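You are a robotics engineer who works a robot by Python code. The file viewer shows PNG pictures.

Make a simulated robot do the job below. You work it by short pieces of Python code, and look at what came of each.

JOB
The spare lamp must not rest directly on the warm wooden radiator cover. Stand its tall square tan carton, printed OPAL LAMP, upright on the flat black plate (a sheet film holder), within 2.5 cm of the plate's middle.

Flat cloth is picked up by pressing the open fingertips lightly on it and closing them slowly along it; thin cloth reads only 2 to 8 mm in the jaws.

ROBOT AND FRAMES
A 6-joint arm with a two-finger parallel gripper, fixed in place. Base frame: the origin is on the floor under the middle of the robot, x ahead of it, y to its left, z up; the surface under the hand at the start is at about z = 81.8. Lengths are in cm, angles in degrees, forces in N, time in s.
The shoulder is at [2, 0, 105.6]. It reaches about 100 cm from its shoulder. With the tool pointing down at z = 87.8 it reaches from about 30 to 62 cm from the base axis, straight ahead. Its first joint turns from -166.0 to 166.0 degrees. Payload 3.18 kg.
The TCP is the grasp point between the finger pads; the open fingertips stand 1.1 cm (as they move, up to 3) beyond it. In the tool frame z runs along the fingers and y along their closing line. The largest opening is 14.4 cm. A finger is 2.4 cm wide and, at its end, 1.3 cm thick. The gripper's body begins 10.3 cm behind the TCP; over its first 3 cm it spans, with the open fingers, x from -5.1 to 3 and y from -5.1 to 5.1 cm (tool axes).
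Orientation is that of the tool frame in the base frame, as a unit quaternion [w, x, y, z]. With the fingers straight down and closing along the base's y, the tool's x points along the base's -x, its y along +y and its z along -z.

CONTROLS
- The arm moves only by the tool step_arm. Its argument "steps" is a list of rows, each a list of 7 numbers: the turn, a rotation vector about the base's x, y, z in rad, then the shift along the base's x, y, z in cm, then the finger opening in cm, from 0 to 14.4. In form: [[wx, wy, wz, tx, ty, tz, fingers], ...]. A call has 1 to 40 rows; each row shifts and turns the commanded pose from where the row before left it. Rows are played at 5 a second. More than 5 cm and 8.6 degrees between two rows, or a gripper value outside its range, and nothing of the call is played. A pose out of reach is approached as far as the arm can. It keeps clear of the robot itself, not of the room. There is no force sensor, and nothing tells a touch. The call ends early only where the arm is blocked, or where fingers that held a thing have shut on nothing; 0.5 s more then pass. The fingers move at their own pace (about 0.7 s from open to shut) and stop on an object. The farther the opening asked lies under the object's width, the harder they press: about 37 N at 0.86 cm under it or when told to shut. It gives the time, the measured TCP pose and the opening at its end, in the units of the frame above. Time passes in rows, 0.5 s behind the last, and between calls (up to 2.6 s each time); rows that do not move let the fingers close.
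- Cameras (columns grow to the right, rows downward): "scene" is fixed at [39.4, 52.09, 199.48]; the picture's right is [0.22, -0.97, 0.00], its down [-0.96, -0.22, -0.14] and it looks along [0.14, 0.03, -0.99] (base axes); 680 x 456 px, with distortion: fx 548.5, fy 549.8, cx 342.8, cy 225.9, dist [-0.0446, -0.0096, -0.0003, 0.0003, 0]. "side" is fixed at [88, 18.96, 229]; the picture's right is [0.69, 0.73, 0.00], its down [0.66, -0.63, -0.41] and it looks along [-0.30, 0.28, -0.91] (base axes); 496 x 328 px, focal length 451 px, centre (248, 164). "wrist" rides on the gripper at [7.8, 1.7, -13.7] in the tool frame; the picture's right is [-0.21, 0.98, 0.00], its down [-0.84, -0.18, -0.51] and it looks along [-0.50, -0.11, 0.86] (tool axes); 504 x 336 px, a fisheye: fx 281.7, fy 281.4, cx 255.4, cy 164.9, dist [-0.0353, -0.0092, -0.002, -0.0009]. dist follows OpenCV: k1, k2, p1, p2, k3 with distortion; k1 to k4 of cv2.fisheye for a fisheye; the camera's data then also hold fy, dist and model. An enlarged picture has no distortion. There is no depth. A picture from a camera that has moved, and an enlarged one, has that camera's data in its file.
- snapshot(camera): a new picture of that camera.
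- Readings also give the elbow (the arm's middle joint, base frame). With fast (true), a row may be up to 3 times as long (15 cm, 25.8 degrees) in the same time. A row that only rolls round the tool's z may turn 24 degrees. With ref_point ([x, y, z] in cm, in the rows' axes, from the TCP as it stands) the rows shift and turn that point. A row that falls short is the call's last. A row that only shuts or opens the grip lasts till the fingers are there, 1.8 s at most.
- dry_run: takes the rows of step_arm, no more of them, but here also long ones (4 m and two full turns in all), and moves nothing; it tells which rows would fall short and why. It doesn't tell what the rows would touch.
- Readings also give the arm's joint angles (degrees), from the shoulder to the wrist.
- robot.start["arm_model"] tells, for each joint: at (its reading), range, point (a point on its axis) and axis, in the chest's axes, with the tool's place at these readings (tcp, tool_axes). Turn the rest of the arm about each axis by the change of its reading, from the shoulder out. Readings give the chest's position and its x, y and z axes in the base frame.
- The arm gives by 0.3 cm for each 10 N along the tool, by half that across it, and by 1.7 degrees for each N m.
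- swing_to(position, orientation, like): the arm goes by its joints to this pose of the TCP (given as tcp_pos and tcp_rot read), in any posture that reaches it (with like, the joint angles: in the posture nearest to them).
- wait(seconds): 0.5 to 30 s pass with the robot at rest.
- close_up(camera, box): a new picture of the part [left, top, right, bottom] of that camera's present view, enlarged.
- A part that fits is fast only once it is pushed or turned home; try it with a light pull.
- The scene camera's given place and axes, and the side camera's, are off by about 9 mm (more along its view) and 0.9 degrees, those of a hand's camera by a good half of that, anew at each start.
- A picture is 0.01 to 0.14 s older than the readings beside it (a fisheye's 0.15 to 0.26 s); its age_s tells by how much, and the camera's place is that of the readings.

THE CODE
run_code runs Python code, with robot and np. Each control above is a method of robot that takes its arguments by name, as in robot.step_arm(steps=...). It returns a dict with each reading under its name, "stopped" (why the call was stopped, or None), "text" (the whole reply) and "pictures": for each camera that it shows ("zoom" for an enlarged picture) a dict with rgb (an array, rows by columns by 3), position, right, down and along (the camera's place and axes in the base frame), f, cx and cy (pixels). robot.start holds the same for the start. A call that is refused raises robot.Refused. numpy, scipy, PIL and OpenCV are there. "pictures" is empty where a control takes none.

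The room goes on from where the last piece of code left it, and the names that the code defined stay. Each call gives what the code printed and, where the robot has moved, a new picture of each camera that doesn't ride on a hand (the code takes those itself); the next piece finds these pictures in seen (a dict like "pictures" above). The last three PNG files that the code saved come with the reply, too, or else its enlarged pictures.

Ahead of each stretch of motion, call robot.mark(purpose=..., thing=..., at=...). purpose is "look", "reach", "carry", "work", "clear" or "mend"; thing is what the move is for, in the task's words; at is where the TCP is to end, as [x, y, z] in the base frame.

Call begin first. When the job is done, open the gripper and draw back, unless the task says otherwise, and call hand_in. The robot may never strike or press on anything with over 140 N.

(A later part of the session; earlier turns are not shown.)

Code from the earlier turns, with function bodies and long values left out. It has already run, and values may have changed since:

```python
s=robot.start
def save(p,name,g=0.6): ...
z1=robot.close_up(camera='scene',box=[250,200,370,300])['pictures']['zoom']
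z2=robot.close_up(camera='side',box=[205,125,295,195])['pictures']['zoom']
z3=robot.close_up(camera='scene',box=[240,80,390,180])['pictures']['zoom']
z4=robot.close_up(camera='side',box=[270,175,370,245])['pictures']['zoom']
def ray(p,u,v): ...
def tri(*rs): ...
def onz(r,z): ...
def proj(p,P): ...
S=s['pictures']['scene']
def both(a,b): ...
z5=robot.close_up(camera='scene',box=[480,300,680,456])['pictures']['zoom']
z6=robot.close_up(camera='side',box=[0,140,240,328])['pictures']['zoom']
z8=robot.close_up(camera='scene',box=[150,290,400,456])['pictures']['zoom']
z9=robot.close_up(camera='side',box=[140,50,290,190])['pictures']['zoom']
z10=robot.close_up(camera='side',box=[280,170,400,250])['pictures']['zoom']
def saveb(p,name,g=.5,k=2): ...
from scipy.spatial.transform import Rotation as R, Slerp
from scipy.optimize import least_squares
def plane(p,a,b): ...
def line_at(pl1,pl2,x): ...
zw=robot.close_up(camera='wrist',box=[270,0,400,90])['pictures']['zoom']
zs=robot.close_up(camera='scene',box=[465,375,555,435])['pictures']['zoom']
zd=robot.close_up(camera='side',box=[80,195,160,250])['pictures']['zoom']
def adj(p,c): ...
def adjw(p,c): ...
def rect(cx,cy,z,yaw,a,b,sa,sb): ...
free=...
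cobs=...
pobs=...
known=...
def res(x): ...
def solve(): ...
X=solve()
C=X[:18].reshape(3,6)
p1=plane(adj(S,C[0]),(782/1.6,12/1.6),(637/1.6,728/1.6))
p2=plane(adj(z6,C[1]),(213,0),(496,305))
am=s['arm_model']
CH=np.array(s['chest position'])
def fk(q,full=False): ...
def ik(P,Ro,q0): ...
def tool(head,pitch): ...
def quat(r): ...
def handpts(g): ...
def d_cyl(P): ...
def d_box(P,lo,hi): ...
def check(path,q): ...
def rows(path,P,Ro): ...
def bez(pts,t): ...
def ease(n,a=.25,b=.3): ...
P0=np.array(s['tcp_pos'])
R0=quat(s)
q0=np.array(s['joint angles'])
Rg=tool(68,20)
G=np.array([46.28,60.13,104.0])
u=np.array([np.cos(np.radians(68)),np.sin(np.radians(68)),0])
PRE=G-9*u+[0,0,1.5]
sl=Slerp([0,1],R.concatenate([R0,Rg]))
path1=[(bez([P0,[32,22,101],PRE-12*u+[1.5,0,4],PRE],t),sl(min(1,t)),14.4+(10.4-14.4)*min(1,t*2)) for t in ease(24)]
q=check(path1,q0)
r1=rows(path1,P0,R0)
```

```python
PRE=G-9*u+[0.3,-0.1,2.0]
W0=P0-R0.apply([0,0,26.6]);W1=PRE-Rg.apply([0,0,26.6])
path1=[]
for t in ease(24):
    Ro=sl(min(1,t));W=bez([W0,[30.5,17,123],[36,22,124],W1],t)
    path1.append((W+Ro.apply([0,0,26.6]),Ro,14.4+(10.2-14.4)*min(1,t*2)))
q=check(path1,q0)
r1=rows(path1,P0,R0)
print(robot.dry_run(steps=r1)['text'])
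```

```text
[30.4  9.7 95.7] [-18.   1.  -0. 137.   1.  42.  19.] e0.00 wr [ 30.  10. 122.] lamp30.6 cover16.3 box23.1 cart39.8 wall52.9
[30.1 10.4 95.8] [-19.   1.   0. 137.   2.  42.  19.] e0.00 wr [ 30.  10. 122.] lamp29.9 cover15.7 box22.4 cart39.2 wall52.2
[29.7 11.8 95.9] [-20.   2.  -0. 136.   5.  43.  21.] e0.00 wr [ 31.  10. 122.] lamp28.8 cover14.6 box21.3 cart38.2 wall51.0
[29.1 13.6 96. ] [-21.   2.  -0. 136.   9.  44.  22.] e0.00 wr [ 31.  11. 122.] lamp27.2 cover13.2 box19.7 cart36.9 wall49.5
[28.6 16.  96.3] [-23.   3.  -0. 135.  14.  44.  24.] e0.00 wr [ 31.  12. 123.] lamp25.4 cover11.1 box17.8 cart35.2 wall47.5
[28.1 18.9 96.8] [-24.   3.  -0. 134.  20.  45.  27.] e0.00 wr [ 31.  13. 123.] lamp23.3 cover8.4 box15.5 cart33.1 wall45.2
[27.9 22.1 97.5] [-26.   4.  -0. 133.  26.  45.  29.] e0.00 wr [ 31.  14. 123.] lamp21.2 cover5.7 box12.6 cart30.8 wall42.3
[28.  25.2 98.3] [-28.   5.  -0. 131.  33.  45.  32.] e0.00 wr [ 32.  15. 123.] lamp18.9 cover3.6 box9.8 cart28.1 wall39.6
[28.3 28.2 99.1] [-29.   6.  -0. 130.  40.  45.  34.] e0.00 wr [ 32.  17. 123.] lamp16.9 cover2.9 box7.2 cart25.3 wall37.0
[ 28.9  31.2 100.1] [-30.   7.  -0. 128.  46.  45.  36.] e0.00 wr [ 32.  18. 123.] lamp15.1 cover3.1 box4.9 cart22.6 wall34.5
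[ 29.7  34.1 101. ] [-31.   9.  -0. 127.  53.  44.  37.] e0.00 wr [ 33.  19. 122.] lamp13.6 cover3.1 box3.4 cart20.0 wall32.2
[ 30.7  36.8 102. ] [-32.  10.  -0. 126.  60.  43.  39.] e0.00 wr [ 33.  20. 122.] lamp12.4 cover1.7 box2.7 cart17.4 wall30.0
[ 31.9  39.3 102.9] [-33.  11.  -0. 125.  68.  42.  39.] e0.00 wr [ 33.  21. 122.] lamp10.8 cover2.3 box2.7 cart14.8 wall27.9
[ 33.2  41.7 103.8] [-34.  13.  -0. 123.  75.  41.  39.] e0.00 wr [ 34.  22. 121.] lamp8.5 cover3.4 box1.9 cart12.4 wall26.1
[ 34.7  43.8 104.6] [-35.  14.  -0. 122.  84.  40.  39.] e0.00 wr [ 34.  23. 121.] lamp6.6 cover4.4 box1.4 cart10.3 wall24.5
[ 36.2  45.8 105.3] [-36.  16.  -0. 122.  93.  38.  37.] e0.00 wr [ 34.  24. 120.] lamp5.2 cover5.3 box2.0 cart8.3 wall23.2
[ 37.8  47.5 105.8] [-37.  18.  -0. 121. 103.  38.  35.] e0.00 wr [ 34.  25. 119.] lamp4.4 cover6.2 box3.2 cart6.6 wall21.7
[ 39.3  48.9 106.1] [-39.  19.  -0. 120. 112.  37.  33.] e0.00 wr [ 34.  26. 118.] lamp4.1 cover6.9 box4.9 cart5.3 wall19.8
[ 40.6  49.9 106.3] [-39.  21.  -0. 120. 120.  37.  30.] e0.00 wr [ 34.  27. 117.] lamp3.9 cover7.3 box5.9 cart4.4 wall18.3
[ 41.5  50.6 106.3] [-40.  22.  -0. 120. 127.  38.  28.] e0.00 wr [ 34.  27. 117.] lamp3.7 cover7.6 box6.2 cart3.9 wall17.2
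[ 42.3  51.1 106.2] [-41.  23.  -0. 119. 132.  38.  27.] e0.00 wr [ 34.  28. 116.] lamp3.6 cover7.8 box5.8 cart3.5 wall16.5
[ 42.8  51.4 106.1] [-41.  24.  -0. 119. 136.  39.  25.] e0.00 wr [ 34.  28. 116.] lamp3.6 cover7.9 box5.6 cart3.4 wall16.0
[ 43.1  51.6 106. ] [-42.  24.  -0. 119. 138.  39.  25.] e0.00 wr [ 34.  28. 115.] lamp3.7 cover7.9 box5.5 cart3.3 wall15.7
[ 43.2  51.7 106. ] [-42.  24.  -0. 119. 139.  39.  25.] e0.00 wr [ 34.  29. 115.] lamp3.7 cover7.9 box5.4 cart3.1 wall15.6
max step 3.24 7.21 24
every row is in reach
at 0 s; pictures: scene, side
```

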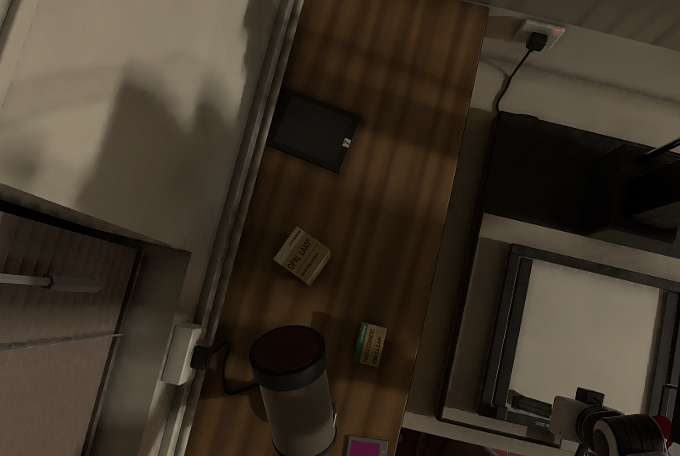

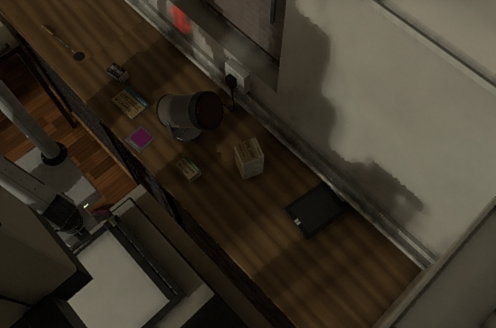

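```python
rv1=(Rg*R0.inv()).as_rotvec()
ENL=((31,-15,122),(53,6,175))
def mk(x,ts):
    out=[]
    for t in ts:
        Ro=R.from_rotvec(bez([np.zeros(3),x[6:9],x[9:12],rv1],t))*R0;W=bez([W0,x[:3],x[3:6],W1],t)
        out.append((W+Ro.apply([0,0,26.6]),Ro,14.4+(10.2-14.4)*min(1,t*2.2)))
    return out
ts=np.linspace(0,1,21)
def cost(x):
    p=mk(x,ts);r=[]
    Ps=np.array([a[0] for a in p]);Ws=np.array([a[0]-a[1].apply([0,0,26.6]) for a in p])
    r+=list(np.diff(Ps,axis=0).ravel()*.5)+list(np.diff(Ws,axis=0).ravel()*.5)
    for a,b in zip(p,p[1:]): r+=list(12*(b[1]*a[1].inv()).as_rotvec())
    for (P,Ro,g),W,t in zip(p,Ws,ts):
        H=Ro.apply(handpts(g))+P
        r+=[3*max(0,5.5-d_box(H,(-50,35.5,0),(110,80,96))),3*max(0,5-d_box(H,(30.5,42.5,96),(38,47.8,99.3))),3*max(0,min(7,3.7+15*(1-t))-d_cyl(H)),
            4*max(0,min(10,3.4+20*t)-d_box(W[None],*ENL)),3*max(0,5-d_box(H,*ENL))]
    return np.array(r)
o=least_squares(cost,np.r_[30.5,17,123,36,22,124,rv1/3,rv1*2/3],max_nfev=60)
print(o.x)
path1=mk(o.x,ease(25))
q=check(path1,q0)
r1=rows(path1,P0,R0)
print(robot.dry_run(steps=r1)['text'])
```

```text
[ 35.45  20.95 125.91  37.94  12.03 131.52   0.29   0.12  -0.6    0.77   0.51  -1.26]
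[30.5  9.7 95.8] [-19.   1.   0. 137.   0.  42.  19.] e0.00 wr [ 31.  10. 122.] lamp30.6 cover16.3 box23.1 cart39.7 wall52.9
[30.6 10.4 95.9] [-19.   2.  -0. 136.   1.  42.  20.] e0.00 wr [ 31.  10. 123.] lamp30.0 cover15.7 box22.4 cart39.0 wall52.2
[30.7 11.6 96.2] [-20.   2.   0. 135.   3.  43.  22.] e0.00 wr [ 31.  11. 123.] lamp29.1 cover14.7 box21.3 cart37.9 wall51.1
[30.8 13.3 96.6] [-21.   3.  -0. 134.   6.  44.  25.] e0.00 wr [ 31.  12. 123.] lamp27.9 cover13.5 box19.9 cart36.5 wall49.7
[31.  15.3 97.1] [-23.   3.   0. 132.   9.  45.  28.] e0.00 wr [ 32.  13. 124.] lamp26.6 cover11.8 box18.3 cart34.8 wall48.0
[31.2 17.7 97.9] [-24.   4.  -0. 130.  13.  46.  31.] e0.00 wr [ 33.  14. 124.] lamp25.2 cover9.7 box16.5 cart32.8 wall46.1
[31.5 20.3 98.8] [-25.   5.   0. 128.  18.  47.  35.] e0.00 wr [ 33.  14. 125.] lamp23.8 cover7.6 box14.3 cart30.9 wall44.1
[31.8 22.8 99.8] [-25.   5.   0. 126.  23.  48.  38.] e0.00 wr [ 34.  15. 125.] lamp22.6 cover6.1 box12.2 cart28.8 wall42.0
[ 32.2  25.2 100.9] [-26.   6.   0. 124.  28.  49.  41.] e0.00 wr [ 34.  16. 126.] lamp21.2 cover5.7 box10.3 cart26.6 wall40.0
[ 32.7  27.6 102. ] [-26.   6.   0. 123.  34.  49.  44.] e0.00 wr [ 35.  16. 126.] lamp19.8 cover5.9 box8.8 cart24.6 wall38.2
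[ 33.3  29.8 103.1] [-27.   7.   0. 122.  39.  48.  47.] e0.00 wr [ 35.  17. 126.] lamp18.6 cover6.3 box7.8 cart22.6 wall36.5
[ 34.   32.  104.3] [-27.   7.   0. 121.  45.  48.  49.] e0.00 wr [ 36.  17. 126.] lamp17.5 cover6.6 box7.4 cart20.5 wall34.8
[ 34.9  34.1 105.3] [-27.   8.  -0. 120.  52.  47.  51.] e0.00 wr [ 36.  17. 126.] lamp16.5 cover5.9 box7.4 cart18.5 wall33.1
[ 35.8  36.1 106.3] [-28.   9.  -0. 120.  58.  45.  52.] e0.00 wr [ 36.  18. 126.] lamp14.2 cover5.9 box7.0 cart16.6 wall31.6
[ 36.8  38.1 107.2] [-29.  10.  -0. 120.  66.  43.  52.] e0.00 wr [ 36.  19. 125.] lamp12.0 cover6.9 box5.9 cart14.7 wall30.2
[ 37.9  40.1 107.8] [-30.  11.  -0. 120.  75.  41.  51.] e0.00 wr [ 36.  19. 124.] lamp9.9 cover7.7 box4.8 cart12.9 wall28.8
[ 38.9  42.1 108.2] [-31.  12.  -0. 120.  84.  39.  49.] e0.00 wr [ 36.  21. 123.] lamp8.1 cover8.4 box5.1 cart11.2 wall27.4
[ 40.   44.2 108.3] [-33.  14.  -0. 120.  95.  38.  45.] e0.00 wr [ 35.  22. 122.] lamp6.6 cover8.9 box5.6 cart9.5 wall24.7
[ 41.   46.  108.1] [-35.  16.  -0. 121. 106.  37.  40.] e0.00 wr [ 35.  23. 121.] lamp5.6 cover9.0 box5.8 cart8.0 wall22.4
[ 41.7  47.6 107.7] [-37.  18.  -0. 120. 116.  37.  36.] e0.00 wr [ 35.  25. 119.] lamp5.1 cover8.9 box6.4 cart6.6 wall20.4
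[ 42.3  49.  107.3] [-38.  20.  -0. 120. 124.  37.  31.] e0.00 wr [ 35.  26. 118.] lamp4.6 cover8.7 box6.9 cart5.5 wall18.7
[ 42.7  50.2 106.8] [-40.  22.  -0. 120. 131.  38.  28.] e0.00 wr [ 34.  27. 117.] lamp4.1 cover8.4 box6.6 cart4.6 wall17.4
[ 43.   51.  106.4] [-41.  23.  -0. 120. 135.  38.  26.] e0.00 wr [ 34.  28. 116.] lamp3.8 cover8.2 box5.9 cart3.9 wall16.4
[ 43.2  51.5 106.1] [-42.  24.  -0. 119. 138.  39.  25.] e0.00 wr [ 34.  28. 115.] lamp3.7 cover8.0 box5.5 cart3.3 wall15.8
[ 43.2  51.7 106. ] [-42.  24.  -0. 119. 139.  39.  25.] e0.00 wr [ 34.  29. 115.] lamp3.7 cover7.9 box5.4 cart3.1 wall15.6
max step 2.78 7.31 25
every row is in reach
at 0 s; pictures: scene, side
```

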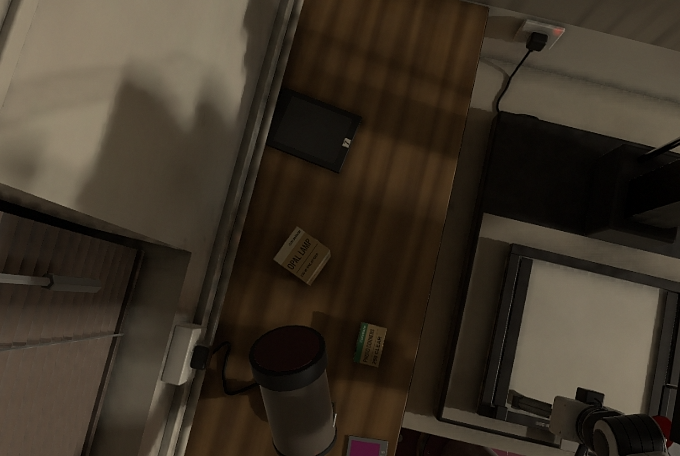

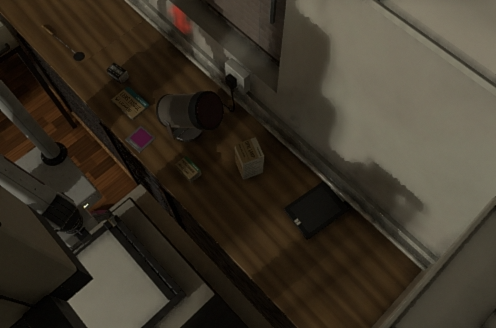

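```python
robot.mark(purpose='reach',thing='tall square tan carton printed OPAL LAMP',at=[float(v) for v in G])
r=robot.step_arm(steps=r1);print(r['text'],r['stopped'])
w1=robot.snapshot(camera='wrist')['pictures']['wrist']
za=robot.close_up(camera='scene',box=[250,205,430,345])['pictures']['zoom']
zb=robot.close_up(camera='side',box=[160,100,290,210])['pictures']['zoom']
saveb(w1,'a.png',.7);saveb(za,'b.png',.5,1.5);saveb(zb,'c.png')
```

```text
t: 5.4
tcp_pos: [43.16, 51.44, 105.81]
tcp_rot: [-0.318, 0.679, 0.459, 0.476]
finger_gap: 10.12
joint angles: [-41.8, 24.3, 0.0, 119.7, 139.6, 39.2, 23.6]
elbow: [16.77, 13.12, 139.95]
joints allow a turn about the tool's z of: [150.0, -190.0]
chest position: [-0.03, 0.0, 105.6]
chest axes: [[1.0, 0.0, 0.0], [0.0, 1.0, 0.0], [0.0, 0.0, 1.0]] None
at 5 s; pictures: scene, side, a.png, b.png, c.png
```

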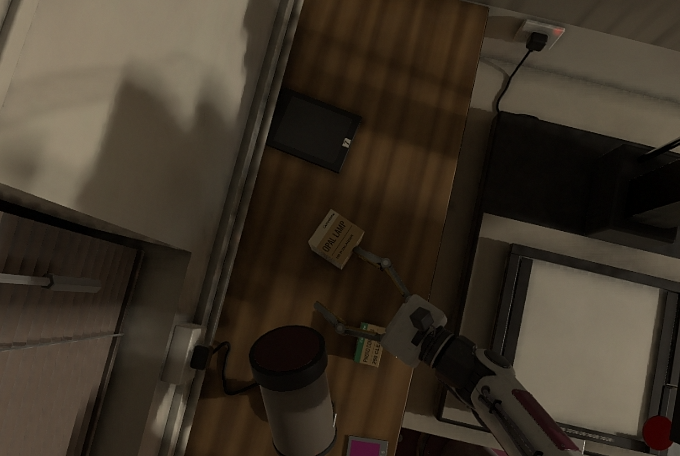

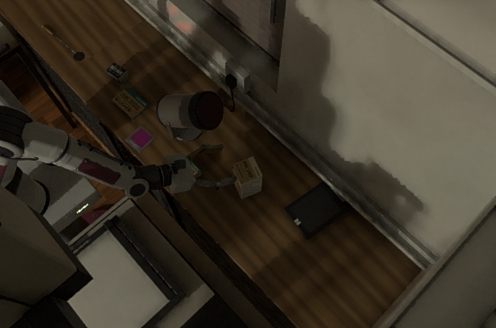

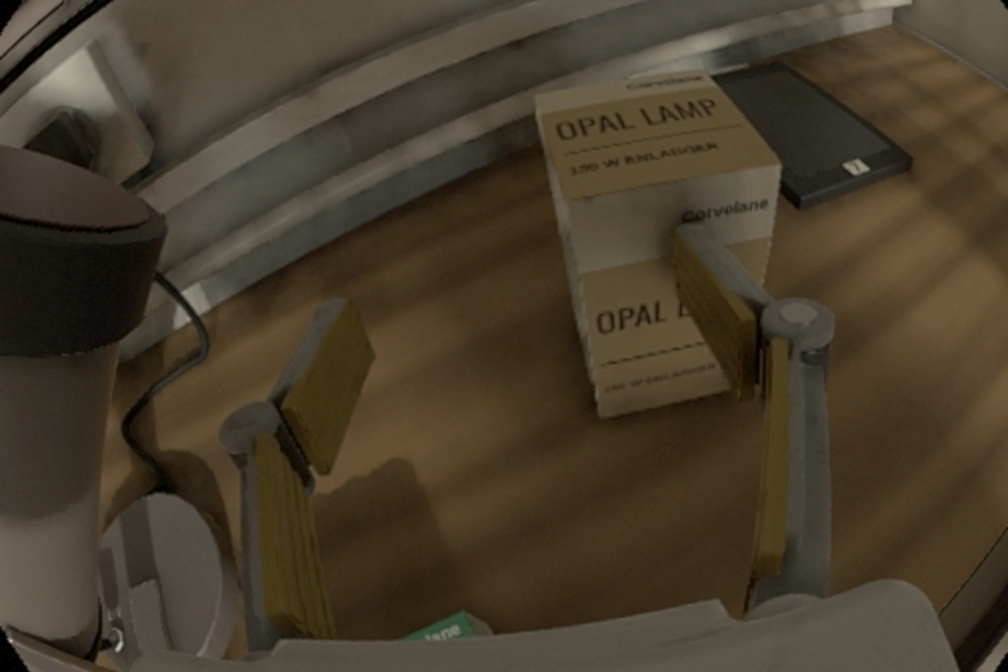

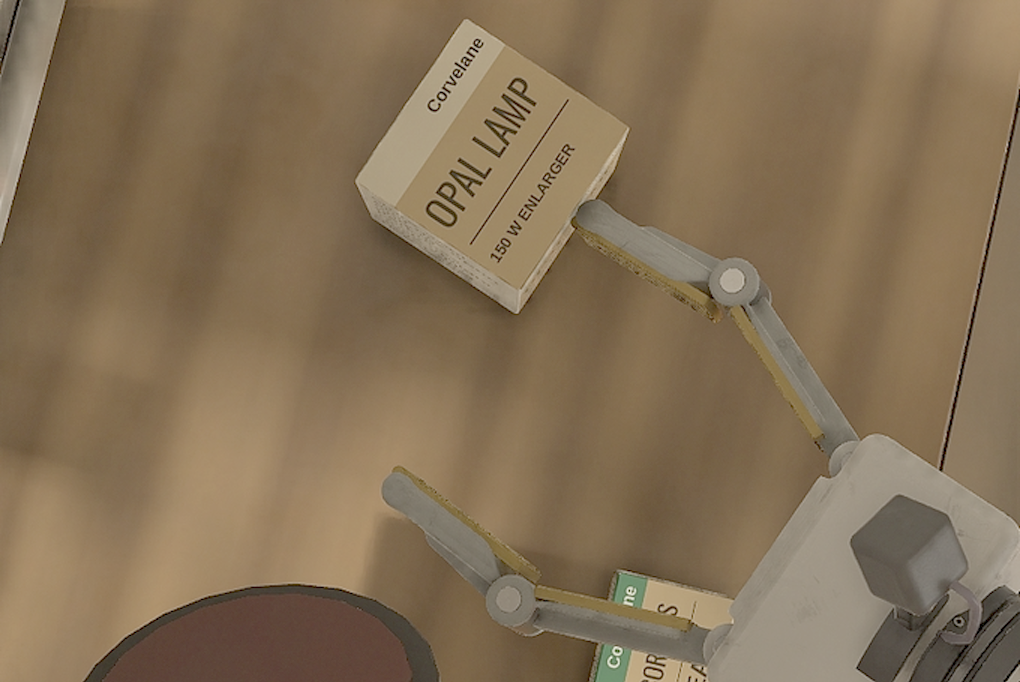

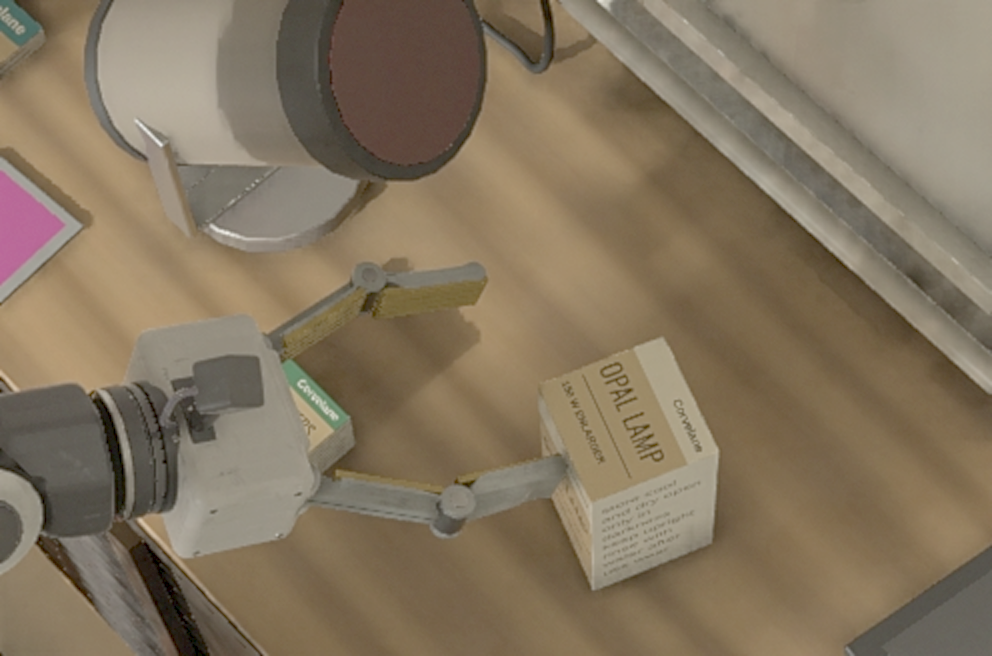

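```python
zc1=robot.close_up(camera='scene',box=[285,200,399,276])['pictures']['zoom']
zc2=robot.close_up(camera='side',box=[205,148,288,203])['pictures']['zoom']
rr=robot.close_up(camera='wrist',box=[250,15,470,225]);zc3=rr['pictures']['zoom'];print(rr['text'],zc3['rgb'].shape)
saveb(zc3,'a.png',.6);saveb(zc1,'b.png',.5,1.5);saveb(zc2,'c.png')
for a,b in [((467,18),(719,450)),((355,180),(663,337)),((517,291),(539,388)),((630,129),(593,503)),((517,314),(541,470))]:
    print(tri(ray(adj(za,C[0]),a[0]/1.5,a[1]/1.5),ray(adj(zb,C[1]),b[0]/2,b[1]/2)))
```

```text
1.46 times; it has an f, cx and cy of its own (504, 504, 3)
(array([ 54.84,  57.12, 108.5 ]), [0.03, 0.03])
(array([ 48.53,  59.51, 108.2 ]), [0.02, 0.02])
(array([ 46.15,  53.27, 107.79]), [0.01, 0.01])
(array([ 52.47,  50.85, 108.11]), [0.08, 0.08])
(array([46.03, 53.15, 97.11]), [0.06, 0.06])
at 5 s; pictures: a.png, b.png, c.png
```

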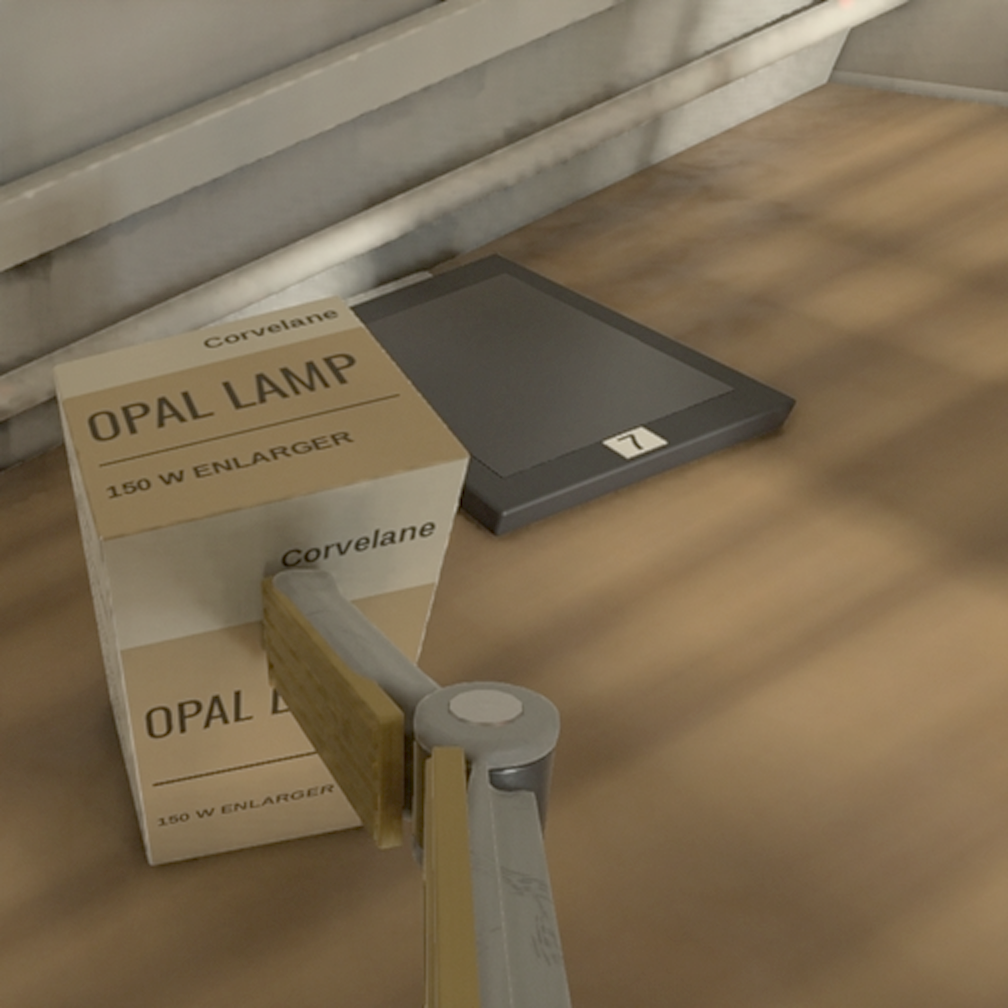

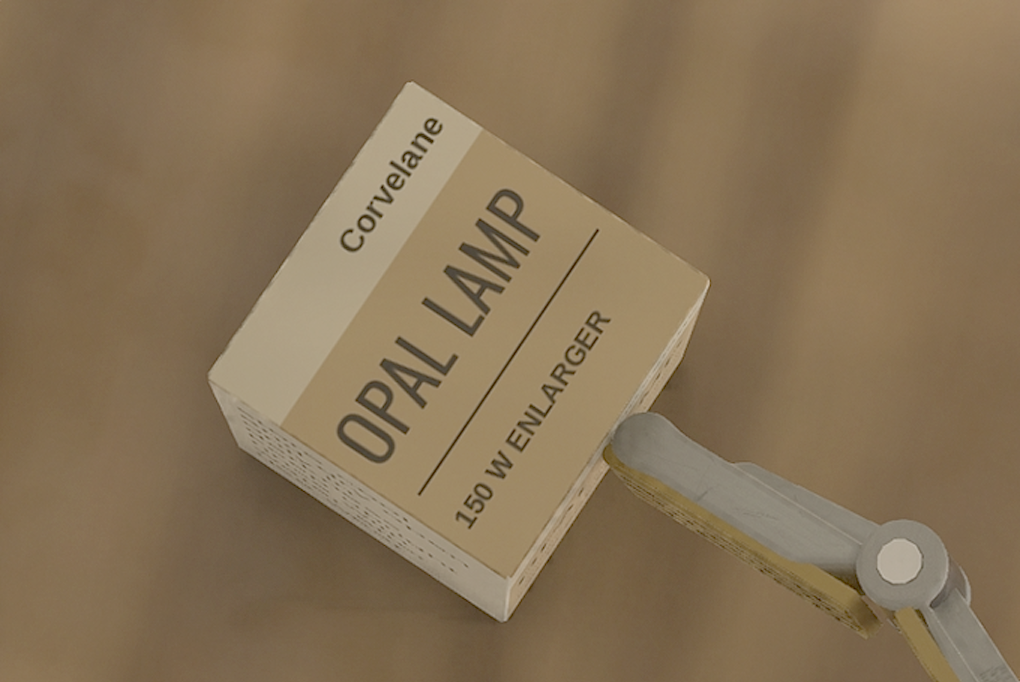

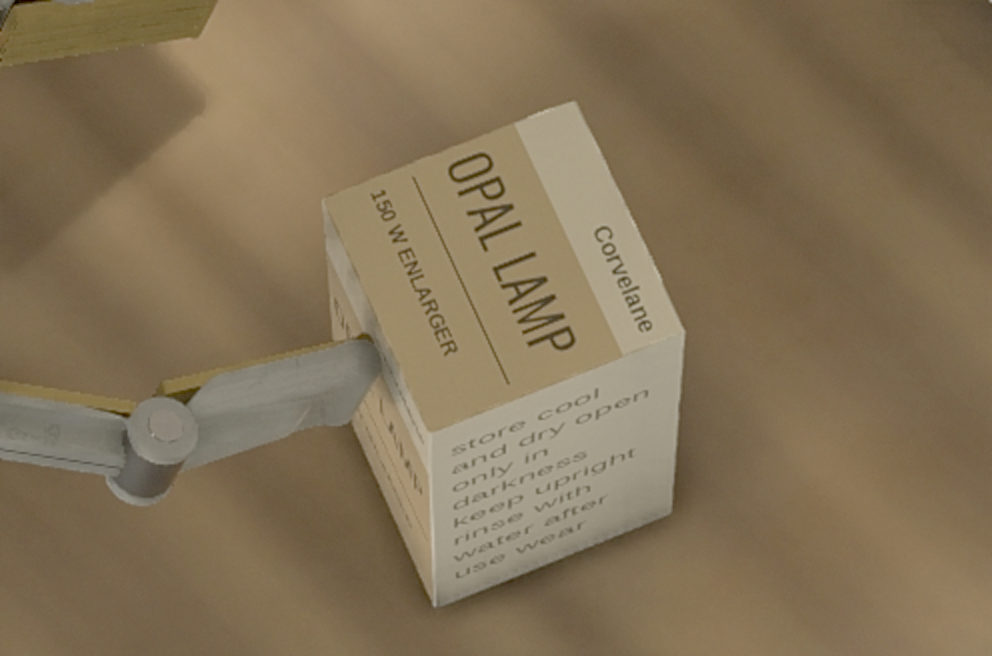

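```python
cobs2=[((1,-1,1),0,zc1,410/1.5,81/1.5),((1,1,1),0,zc1,207/1.5,377/1.5),((-1,1,1),0,zc1,505/1.5,580/1.5),((-1,-1,1),0,zc1,711/1.5,281/1.5),((1,1,0),0,zc1,240/1.5,447/1.5),((-1,1,0),0,zc1,504/1.5,623/1.5),
((1,-1,1),1,zc2,342.5,165),((1,1,1),1,zc2,287.5,50),((-1,1,1),1,zc2,161.5,99),((-1,-1,1),1,zc2,215.5,216.5),((-1,-1,0),1,zc2,217.5,304),((1,-1,0),1,zc2,336.5,256),
((1,-1,1),2,zc3,170,148),((1,1,1),2,zc3,26.5,182),((-1,1,1),2,zc3,50.5,271),((-1,-1,1),2,zc3,235,229),((-1,1,0),2,zc3,75,433)]
pobs+=[((1,-1,0),2,zc3,251,136),((-1,-1,0),2,zc3,367.5,195),((-1,1,0),2,zc3,251,238.5),((1,-1,1),2,zc3,248,126.5),((-1,-1,1),2,zc3,398,200.5),((-1,1,1),2,zc3,250,257)]
pbot=[((-1,1),2,zc3,249,268),((-1,-1),2,zc3,391.5,213)]
res0=res
def res2(x):
    r=list(res0(x[:-6]));cams=x[:18].reshape(3,6);cx,cy,yaw,tx,ty,th=x[-6:];w_,zt,zc=x[21:24]
    def e(P,i,p,u,v,sig):
        q=adjw(p,cams[i]) if i==2 else adj(p,cams[i]);o,d=ray(q,u,v);return list(np.cross(P-o,d)/sig)
    for (sa,sb,t),i,p,u_,v in cobs2:
        P=R.from_rotvec([tx,ty,0]).apply(rect(0,0,(zt-zc)*t,yaw,w_,w_,sa,sb))+[cx,cy,zc];r+=e(P,i,p,u_,v,.06)
    px,py,pz,pyaw,ai,bi,ao,bo=x[24:32]
    for (sa,sb),i,p,u_,v in pbot: r+=e(rect(px,py,pz-th,pyaw,ao,bo,sa,sb),i,p,u_,v,.1)
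    return np.array(r)
o2=least_squares(res2,np.r_[X,50.5,55.2,np.radians(69),0,0,1.2]);x=o2.x;sd=np.sqrt(np.diag(np.linalg.inv(o2.jac.T@o2.jac)))
C=x[:18].reshape(3,6);c=C.copy();c[:,3:]=np.degrees(c[:,3:]);print(o2.cost,c)
print('old',x[18:24],sd[18:24]);print('plate',x[24:32],sd[24:32]);print('new',x[-6:-4],np.degrees(x[-4:-1]),x[-1],sd[-6:])
print('right tip',tri(ray(adj(zc1,C[0]),617/1.5,428/1.5),ray(adj(zc2,C[1]),377/2,345/2),ray(adjw(zc3,C[2]),147,286)))
Pn=np.array(r['tcp_pos']);Rn=quat(r);print(np.degrees((Rn*Rg.inv()).as_rotvec()))
d=np.r_[x[-6:-4],0]-Pn;print('along',d@u,'right',d@np.array([u[1],-u[0],0]))
```

```text
21.50732452017363 [[ 0.09  0.01 -0.79 -0.46 -0.07  0.32]
 [ 0.18  0.11 -0.24 -0.03 -0.17 -0.29]
 [-0.2  -0.21  0.34 -0.38  0.08  0.22]]
old [ 46.24  60.     1.19   6.76 107.8   95.41] [0.16 0.22 0.01 0.04 0.18 0.23]
plate [70.97 64.62 96.67  1.42 12.63  9.56 16.03 11.77] [0.24 0.27 0.22 0.   0.08 0.07 0.13 0.12]
new [50.48 55.05] [69.45 -0.05 -0.08] 1.0700101870299585 [0.16 0.21 0.   0.   0.   0.1 ]
right tip (array([ 49.45,  51.74, 106.16]), [0.07, 0.11, 0.09])
[-0.23 -0.22 -0.09]
along 6.090626402053554 right 5.430966161538367
at 5 s; pictures: none, as the robot has not moved
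```

```python
from scipy.interpolate import CubicSpline
hd=69.4;u=np.array([np.cos(np.radians(hd)),np.sin(np.radians(hd)),0]);rt=np.array([u[1],-u[0],0])
G=np.array([50.48,55.05,103.6]);Rg2=tool(hd,20)
ctrl=[Pn,Pn-3.5*u+0.3*rt,G-9*u+0.6*rt+[0,0,1.8],G-7.5*u+0.5*rt+[0,0,1.3],G-6*u+[0,0,.8],G]
def along_curve(ctrl,fr):
    tt=np.linspace(0,1,400);pp=np.array([bez(ctrl,t) for t in tt]);L=np.r_[0,np.cumsum(np.linalg.norm(np.diff(pp,axis=0),axis=1))]
    return [bez(ctrl,np.interp(f*L[-1],L,tt)) for f in fr]
fr=ease(14);sl2=Slerp([0,1],R.concatenate([Rn,Rg2]))
path2=[(p,sl2(min(1,f)),10.2) for p,f in zip(along_curve(ctrl,fr),fr)]
for p,_,_ in path2: print('%.2f %.2f %.2f'%((p-G)@u,(p-G)@rt,p[2]))
q=check(path2,np.array(r['joint angles']))
r2=rows(path2,Pn,Rn)
```

```text
-6.16 -5.56 105.81
-6.73 -5.38 105.80
-7.53 -4.78 105.76
-8.19 -3.54 105.64
-8.34 -2.16 105.45
-7.91 -0.85 105.17
-6.81 -0.08 104.81
-5.45 0.10 104.49
-4.06 0.09 104.22
-2.67 0.04 103.98
-1.50 0.01 103.81
-0.67 0.00 103.69
-0.17 0.00 103.62
0.00 0.00 103.60
[ 43.1  51.2 105.8] [-42.  24.  -0. 120. 139.  39.  24.] e0.00 wr [ 34.  28. 115.] lamp4.0 cover7.7 box5.2 cart3.5 wall16.1
[ 43.1  50.6 105.8] [-41.  24.  -0. 121. 138.  40.  24.] e0.00 wr [ 34.  27. 115.] lamp4.3 cover7.7 box5.3 cart4.0 wall16.7
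[ 43.4  49.7 105.8] [-40.  23.  -0. 122. 137.  41.  24.] e0.00 wr [ 34.  27. 115.] lamp5.1 cover7.6 box5.4 cart4.6 wall17.6
[ 44.3  48.6 105.6] [-38.  24.   0. 121. 134.  42.  26.] e0.00 wr [ 35.  25. 115.] lamp6.4 cover7.5 box5.7 cart5.2 wall18.7
[ 45.5  48.  105.5] [-36.  24.  -0. 120. 132.  42.  27.] e0.00 wr [ 36.  25. 115.] lamp7.7 cover7.4 box5.5 cart5.3 wall19.3
[ 46.9  47.9 105.2] [-35.  26.   0. 118. 129.  43.  29.] e0.00 wr [ 38.  25. 114.] lamp8.7 cover7.1 box5.6 cart4.9 wall19.4
[ 48.   48.7 104.8] [-35.  28.   0. 116. 129.  42.  30.] e0.00 wr [ 39.  25. 114.] lamp9.1 cover6.7 box5.1 cart3.8 wall18.7
[ 48.7  49.9 104.5] [-35.  29.   0. 113. 129.  42.  30.] e0.00 wr [ 40.  27. 114.] lamp9.1 cover6.4 box4.5 cart2.4 wall17.5
[ 49.1  51.2 104.2] [-36.  31.   0. 111. 129.  41.  31.] e0.00 wr [ 40.  28. 113.] lamp9.0 cover6.1 box4.3 cart1.1 wall16.2
[ 49.6  52.5 104. ] [-37.  32.   0. 109. 129.  40.  31.] e0.00 wr [ 41.  29. 113.] lamp8.9 cover5.9 box4.4 cart0.0 wall14.9
[ 50.   53.6 103.8] [-38.  34.   0. 107. 129.  39.  32.] e0.00 wr [ 41.  30. 113.] lamp8.8 cover5.7 box4.5 cart0.0 wall13.8
[ 50.2  54.4 103.7] [-38.  34.   0. 105. 129.  38.  33.] e0.00 wr [ 41.  31. 113.] lamp8.9 cover5.6 box4.6 cart0.0 wall13.0
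[ 50.4  54.9 103.6] [-38.  35.   0. 104. 129.  38.  33.] e0.00 wr [ 42.  31. 113.] lamp8.9 cover5.5 box4.7 cart0.0 wall12.5
[ 50.5  55.  103.6] [-39.  35.  -0. 104. 129.  38.  33.] e0.00 wr [ 42.  32. 113.] lamp8.9 cover5.5 box4.8 cart0.0 wall12.4
max step 1.42 0.15 14
at 5 s; pictures: none, as the robot has not moved
```

```python
robot.mark(purpose='reach',thing='tall square tan carton printed OPAL LAMP',at=[float(v) for v in G])
r=robot.step_arm(steps=r2);print(r['text'],r['stopped'])
w2=robot.snapshot(camera='wrist')['pictures']['wrist']
za=robot.close_up(camera='scene',box=[270,185,430,305])['pictures']['zoom']
zb=robot.close_up(camera='side',box=[180,130,300,215])['pictures']['zoom']
saveb(w2,'a.png',.7);saveb(za,'b.png',.5,1.5);saveb(zb,'c.png')
```

```text
t: 8.6
tcp_pos: [50.32, 55.28, 103.73]
tcp_rot: [-0.329, 0.675, 0.464, 0.47]
finger_gap: 10.12
joint angles: [-38.7, 35.2, 0.0, 103.5, 128.2, 38.0, 33.9]
elbow: [22.12, 16.0, 135.35]
joints allow a turn about the tool's z of: [140.0, -200.0]
chest position: [-0.03, 0.0, 105.6]
chest axes: [[1.0, 0.0, 0.0], [0.0, 1.0, 0.0], [0.0, 0.0, 1.0]] None
at 9 s; pictures: scene, side, a.png, b.png, c.png
```

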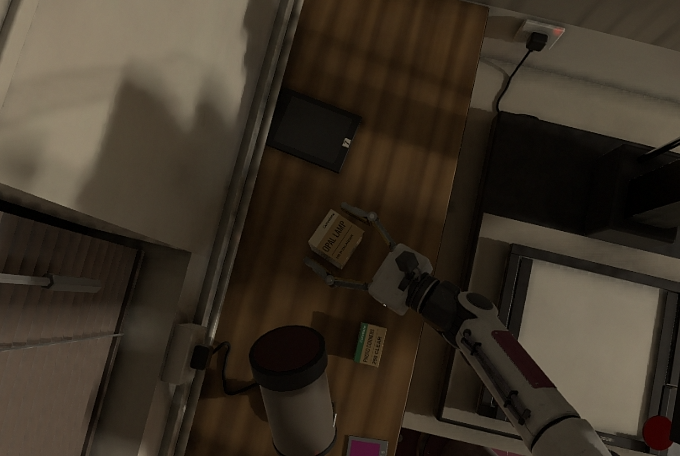

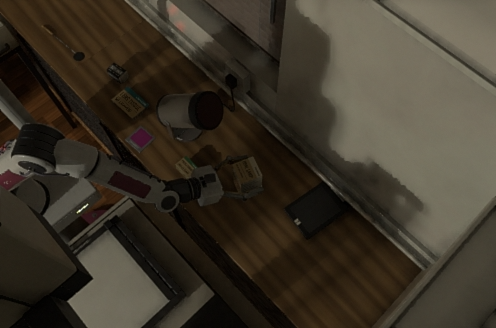

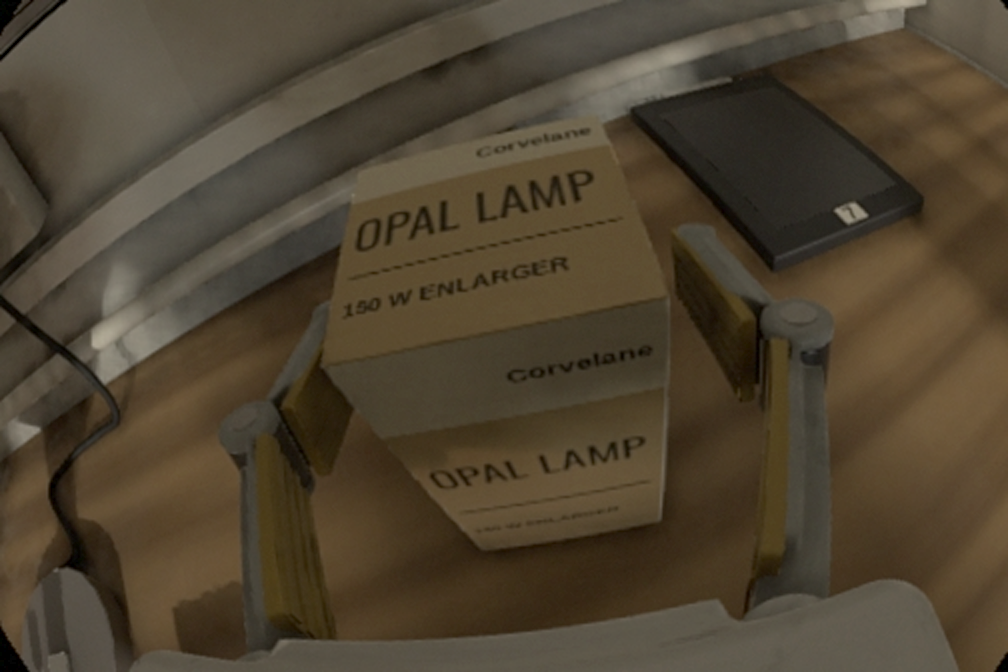

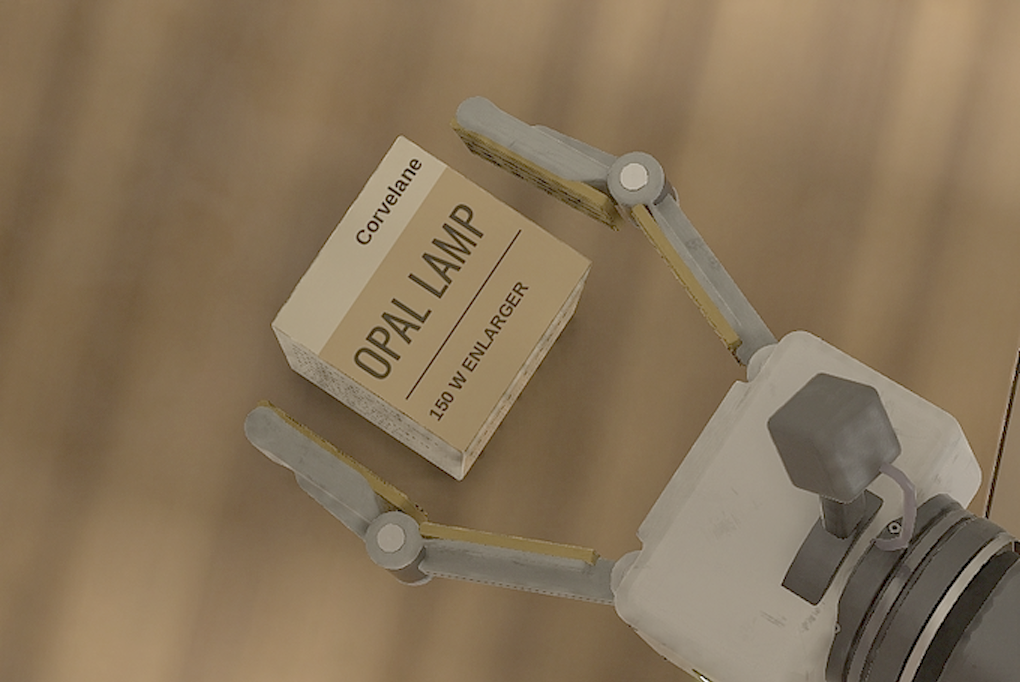

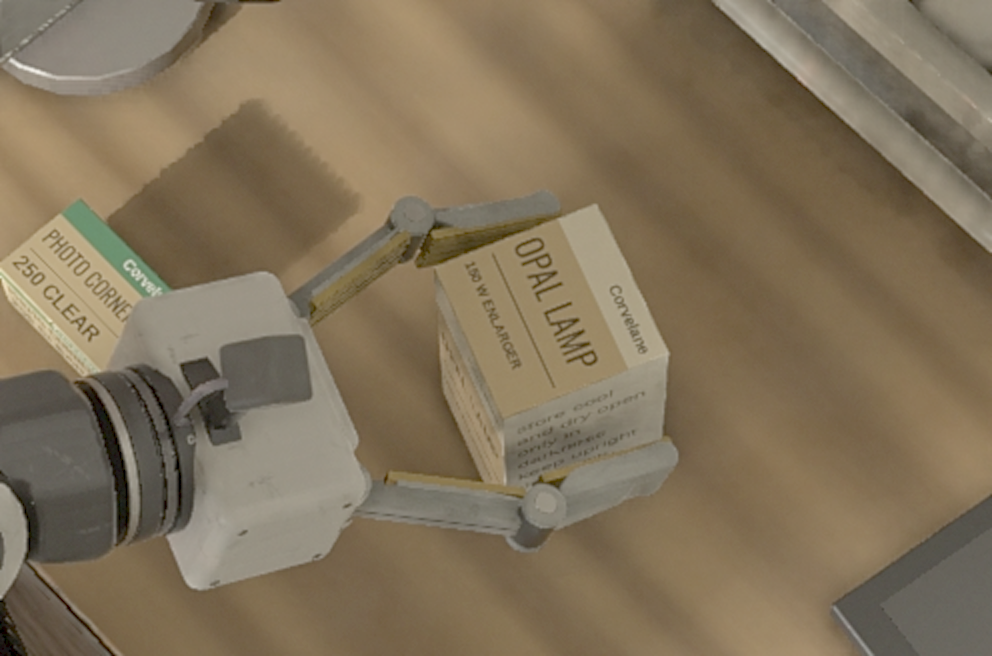

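```python
r=robot.step_arm(steps=[[0,0,0,0,0,0,6.2]]);print(r['text'],r['stopped'])
w3=robot.snapshot(camera='wrist')['pictures']['wrist']
za=robot.close_up(camera='scene',box=[270,185,430,305])['pictures']['zoom']
zp=robot.close_up(camera='scene',box=[240,80,390,180])['pictures']['zoom']
saveb(w3,'a.png',.7);saveb(za,'b.png',.5,1.5);save(zp,'c.png')
```

```text
t: 9.6
tcp_pos: [50.32, 55.29, 103.74]
tcp_rot: [-0.33, 0.674, 0.466, 0.47]
finger_gap: 6.69
joint angles: [-38.7, 35.2, 0.0, 103.5, 128.1, 37.9, 34.0]
elbow: [22.03, 16.1, 135.69]
joints allow a turn about the tool's z of: [140.0, -200.0]
chest position: [-0.03, 0.0, 105.6]
chest axes: [[1.0, 0.0, 0.0], [0.0, 1.0, 0.0], [0.0, 0.0, 1.0]] None
at 10 s; pictures: scene, side, a.png, b.png, c.png
```

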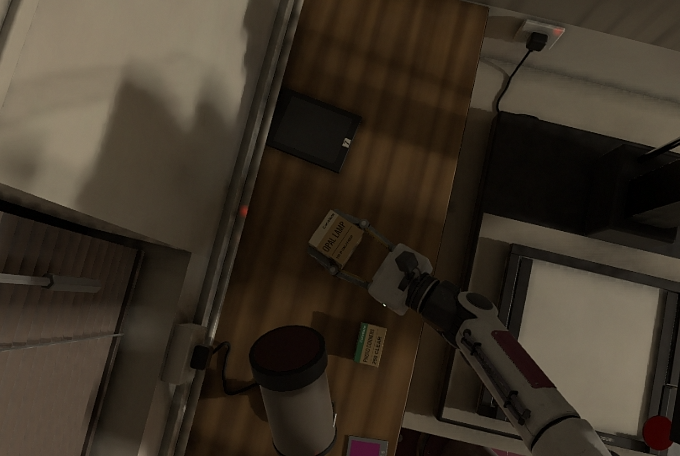

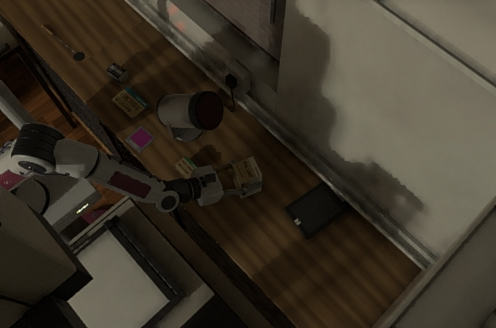

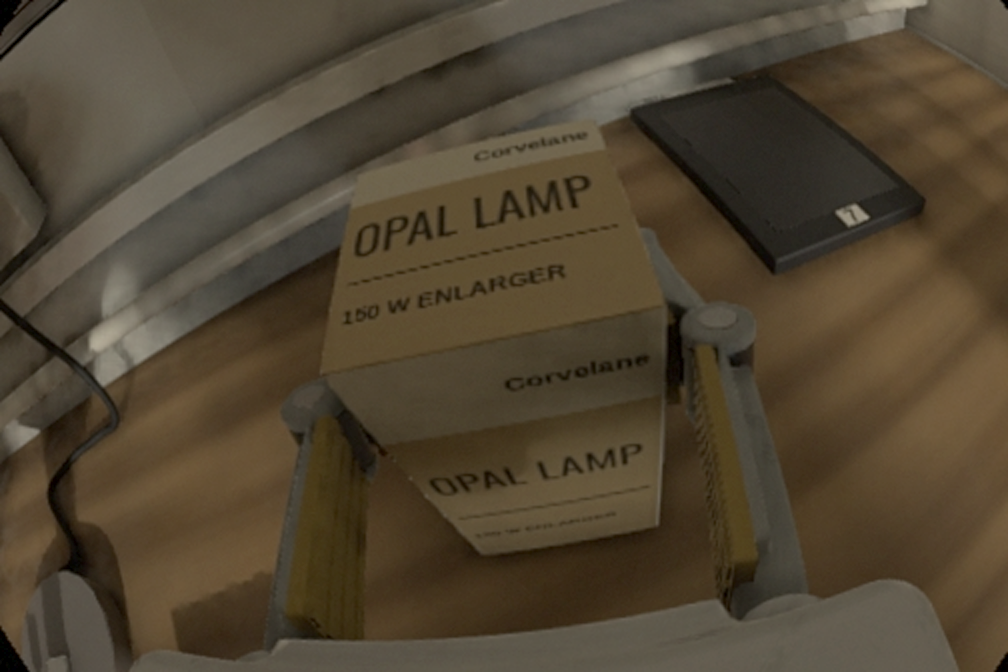

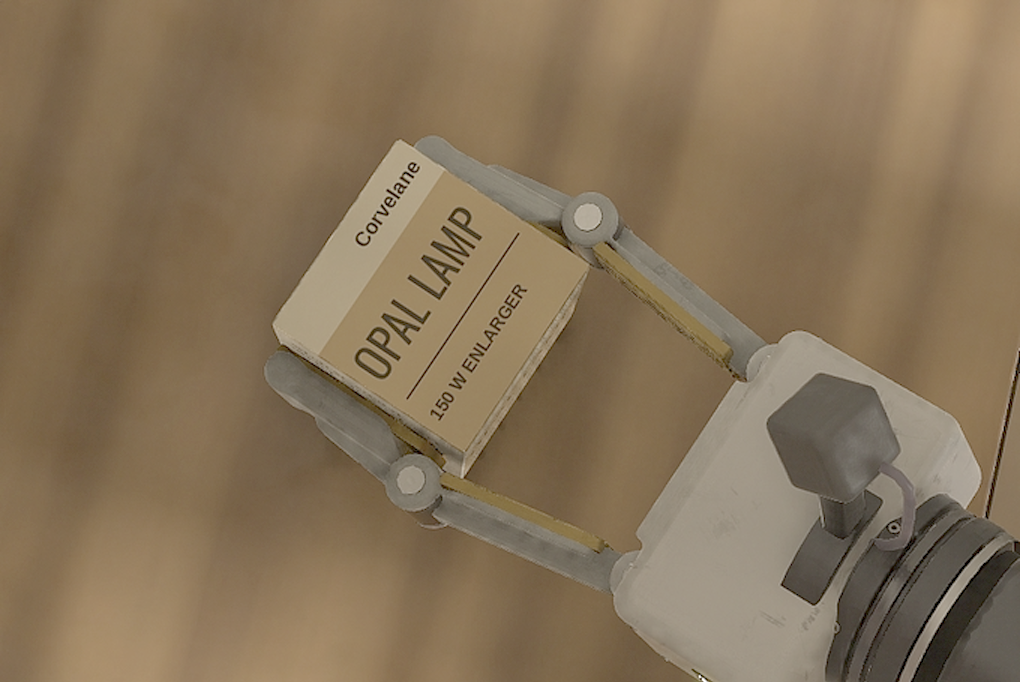

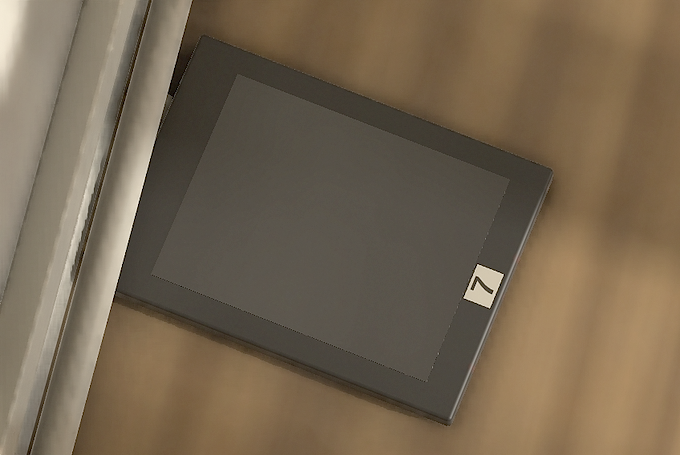

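```python
wq=adjw(zc3,C[2])
p1=plane(adj(z3,C[0]),(192,0),(74,455))
for nm,a,b in [('low pipe',(100,149),(400,17)),('upper lower edge',(0,136),(262,0)),('upper top edge',(0,105),(200,0))]:
    p2=plane(wq,a,b);print(nm,[line_at(p1,p2,x_) for x_ in (60,70)])
Pc=np.array(r['tcp_pos']);Rc=quat(r)
Z=R.from_euler('z',-11.5,degrees=True)
off=np.array([50.42,55.07,0])-[Pc[0],Pc[1],0]
PL=np.array([70.97,64.55,Pc[2]+1.2])-Z.apply(off);print(PL)
HV=PL+[0,0,1.3]
ctrl=[Pc,Pc+[0,0,6],HV+[-2,-1.2,4],HV]
fr=ease(17,.3,.35)
path3=[(p,R.from_euler('z',-11.5*f*f*(3-2*f),degrees=True)*Rc,6.2) for p,f in zip(along_curve(ctrl,fr),fr)]
q=check(path3,np.array(r['joint angles']));check([(PL,Z*Rc,9.2)],q)
r3=rows(path3,Pc,Rc);print(robot.dry_run(steps=r3)['text'])
```

```text
low pipe [array([ 60.  ,  71.95, 100.81]), array([ 70.  ,  72.04, 100.67])]
upper lower edge [array([ 60.  ,  70.91, 105.95]), array([ 70.  ,  70.82, 106.68])]
upper top edge [array([ 60.  ,  70.5 , 108.01]), array([ 70.  ,  70.39, 108.84])]
[ 70.92  64.79 104.94]
[ 50.3  55.3 104. ] [-39.  35.  -0. 103. 128.  38.  34.] e0.00 wr [ 42.  32. 113.] lamp9.7 cover5.9 box4.9 cart0.0 wall12.9
[ 50.5  55.3 104.6] [-39.  34.  -0. 103. 127.  37.  36.] e0.00 wr [ 42.  32. 114.] lamp9.6 cover6.5 box5.5 cart0.0 wall12.8
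[ 50.9  55.6 105.5] [-39.  34.  -0. 102. 125.  36.  38.] e0.00 wr [ 42.  32. 115.] lamp9.7 cover7.4 box6.5 cart0.0 wall12.6
[ 52.   56.  106.5] [-38.  34.  -0.  99. 123.  35.  41.] e0.00 wr [ 43.  33. 116.] lamp10.3 cover8.4 box7.9 cart0.0 wall12.1
[ 53.6  56.7 107.4] [-38.  36.  -0.  95. 120.  33.  45.] e0.00 wr [ 44.  34. 116.] lamp11.4 cover9.3 box9.5 cart0.0 wall11.3
[ 55.5  57.6 108. ] [-38.  37.  -0.  90. 117.  31.  49.] e0.00 wr [ 46.  35. 117.] lamp12.7 cover9.9 box11.2 cart0.3 wall10.4
[ 57.5  58.5 108.4] [-38.  39.  -0.  86. 114.  29.  53.] e0.00 wr [ 47.  36. 118.] lamp14.0 cover10.3 box12.7 cart1.7 wall9.4
[ 59.5  59.4 108.7] [-38.  42.  -0.  81. 111.  26.  57.] e0.00 wr [ 49.  37. 118.] lamp15.4 cover10.6 box13.9 cart3.2 wall8.5
[ 61.5  60.3 108.8] [-38.  44.  -0.  75. 108.  24.  62.] e0.00 wr [ 50.  38. 118.] lamp16.1 cover10.7 box15.1 cart4.6 wall7.5
[ 63.5  61.2 108.8] [-38.  47.  -0.  70. 103.  22.  68.] e0.00 wr [ 52.  39. 118.] lamp17.0 cover10.7 box16.4 cart5.7 wall6.5
[ 65.5  62.2 108.6] [-38.  50.  -0.  63.  96.  21.  76.] e0.00 wr [ 53.  40. 118.] lamp18.2 cover10.5 box17.7 cart6.7 wall5.5
[ 67.3  63.  108.3] [-38.  54.  -0.  57.  88.  20.  85.] e0.00 wr [ 55.  42. 117.] lamp19.4 cover10.2 box18.9 cart7.7 wall4.6
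[ 68.7  63.7 107.8] [-38.  57.  -0.  50.  80.  19.  93.] e0.00 wr [ 56.  42. 117.] lamp20.5 cover9.7 box19.9 cart8.3 wall3.9
[ 69.8  64.2 107.3] [-38.  60.  -0.  45.  74.  20. 100.] e0.00 wr [ 57.  43. 116.] lamp21.5 cover9.2 box20.7 cart8.9 wall3.4
[ 70.5  64.6 106.8] [-38.  63.  -0.  41.  70.  20. 104.] e0.00 wr [ 57.  43. 116.] lamp22.1 cover8.7 box21.1 cart9.3 wall3.0
[ 70.8  64.7 106.4] [-38.  64.  -0.  39.  68.  21. 106.] e0.00 wr [ 58.  43. 115.] lamp22.5 cover8.3 box21.3 cart9.5 wall2.9
[ 70.9  64.8 106.2] [-38.  64.  -0.  39.  68.  21. 107.] e0.00 wr [ 58.  44. 115.] lamp22.6 cover8.1 box21.3 cart9.6 wall2.8
[ 70.9  64.8 104.9] [-38.  65.  -0.  40.  72.  20. 102.] e0.00 wr [ 58.  44. 114.] lamp22.9 cover6.8 box20.9 cart9.6 wall2.0
max step 2.21 1.5 17
every row is in reach
at 10 s; pictures: scene, side
```

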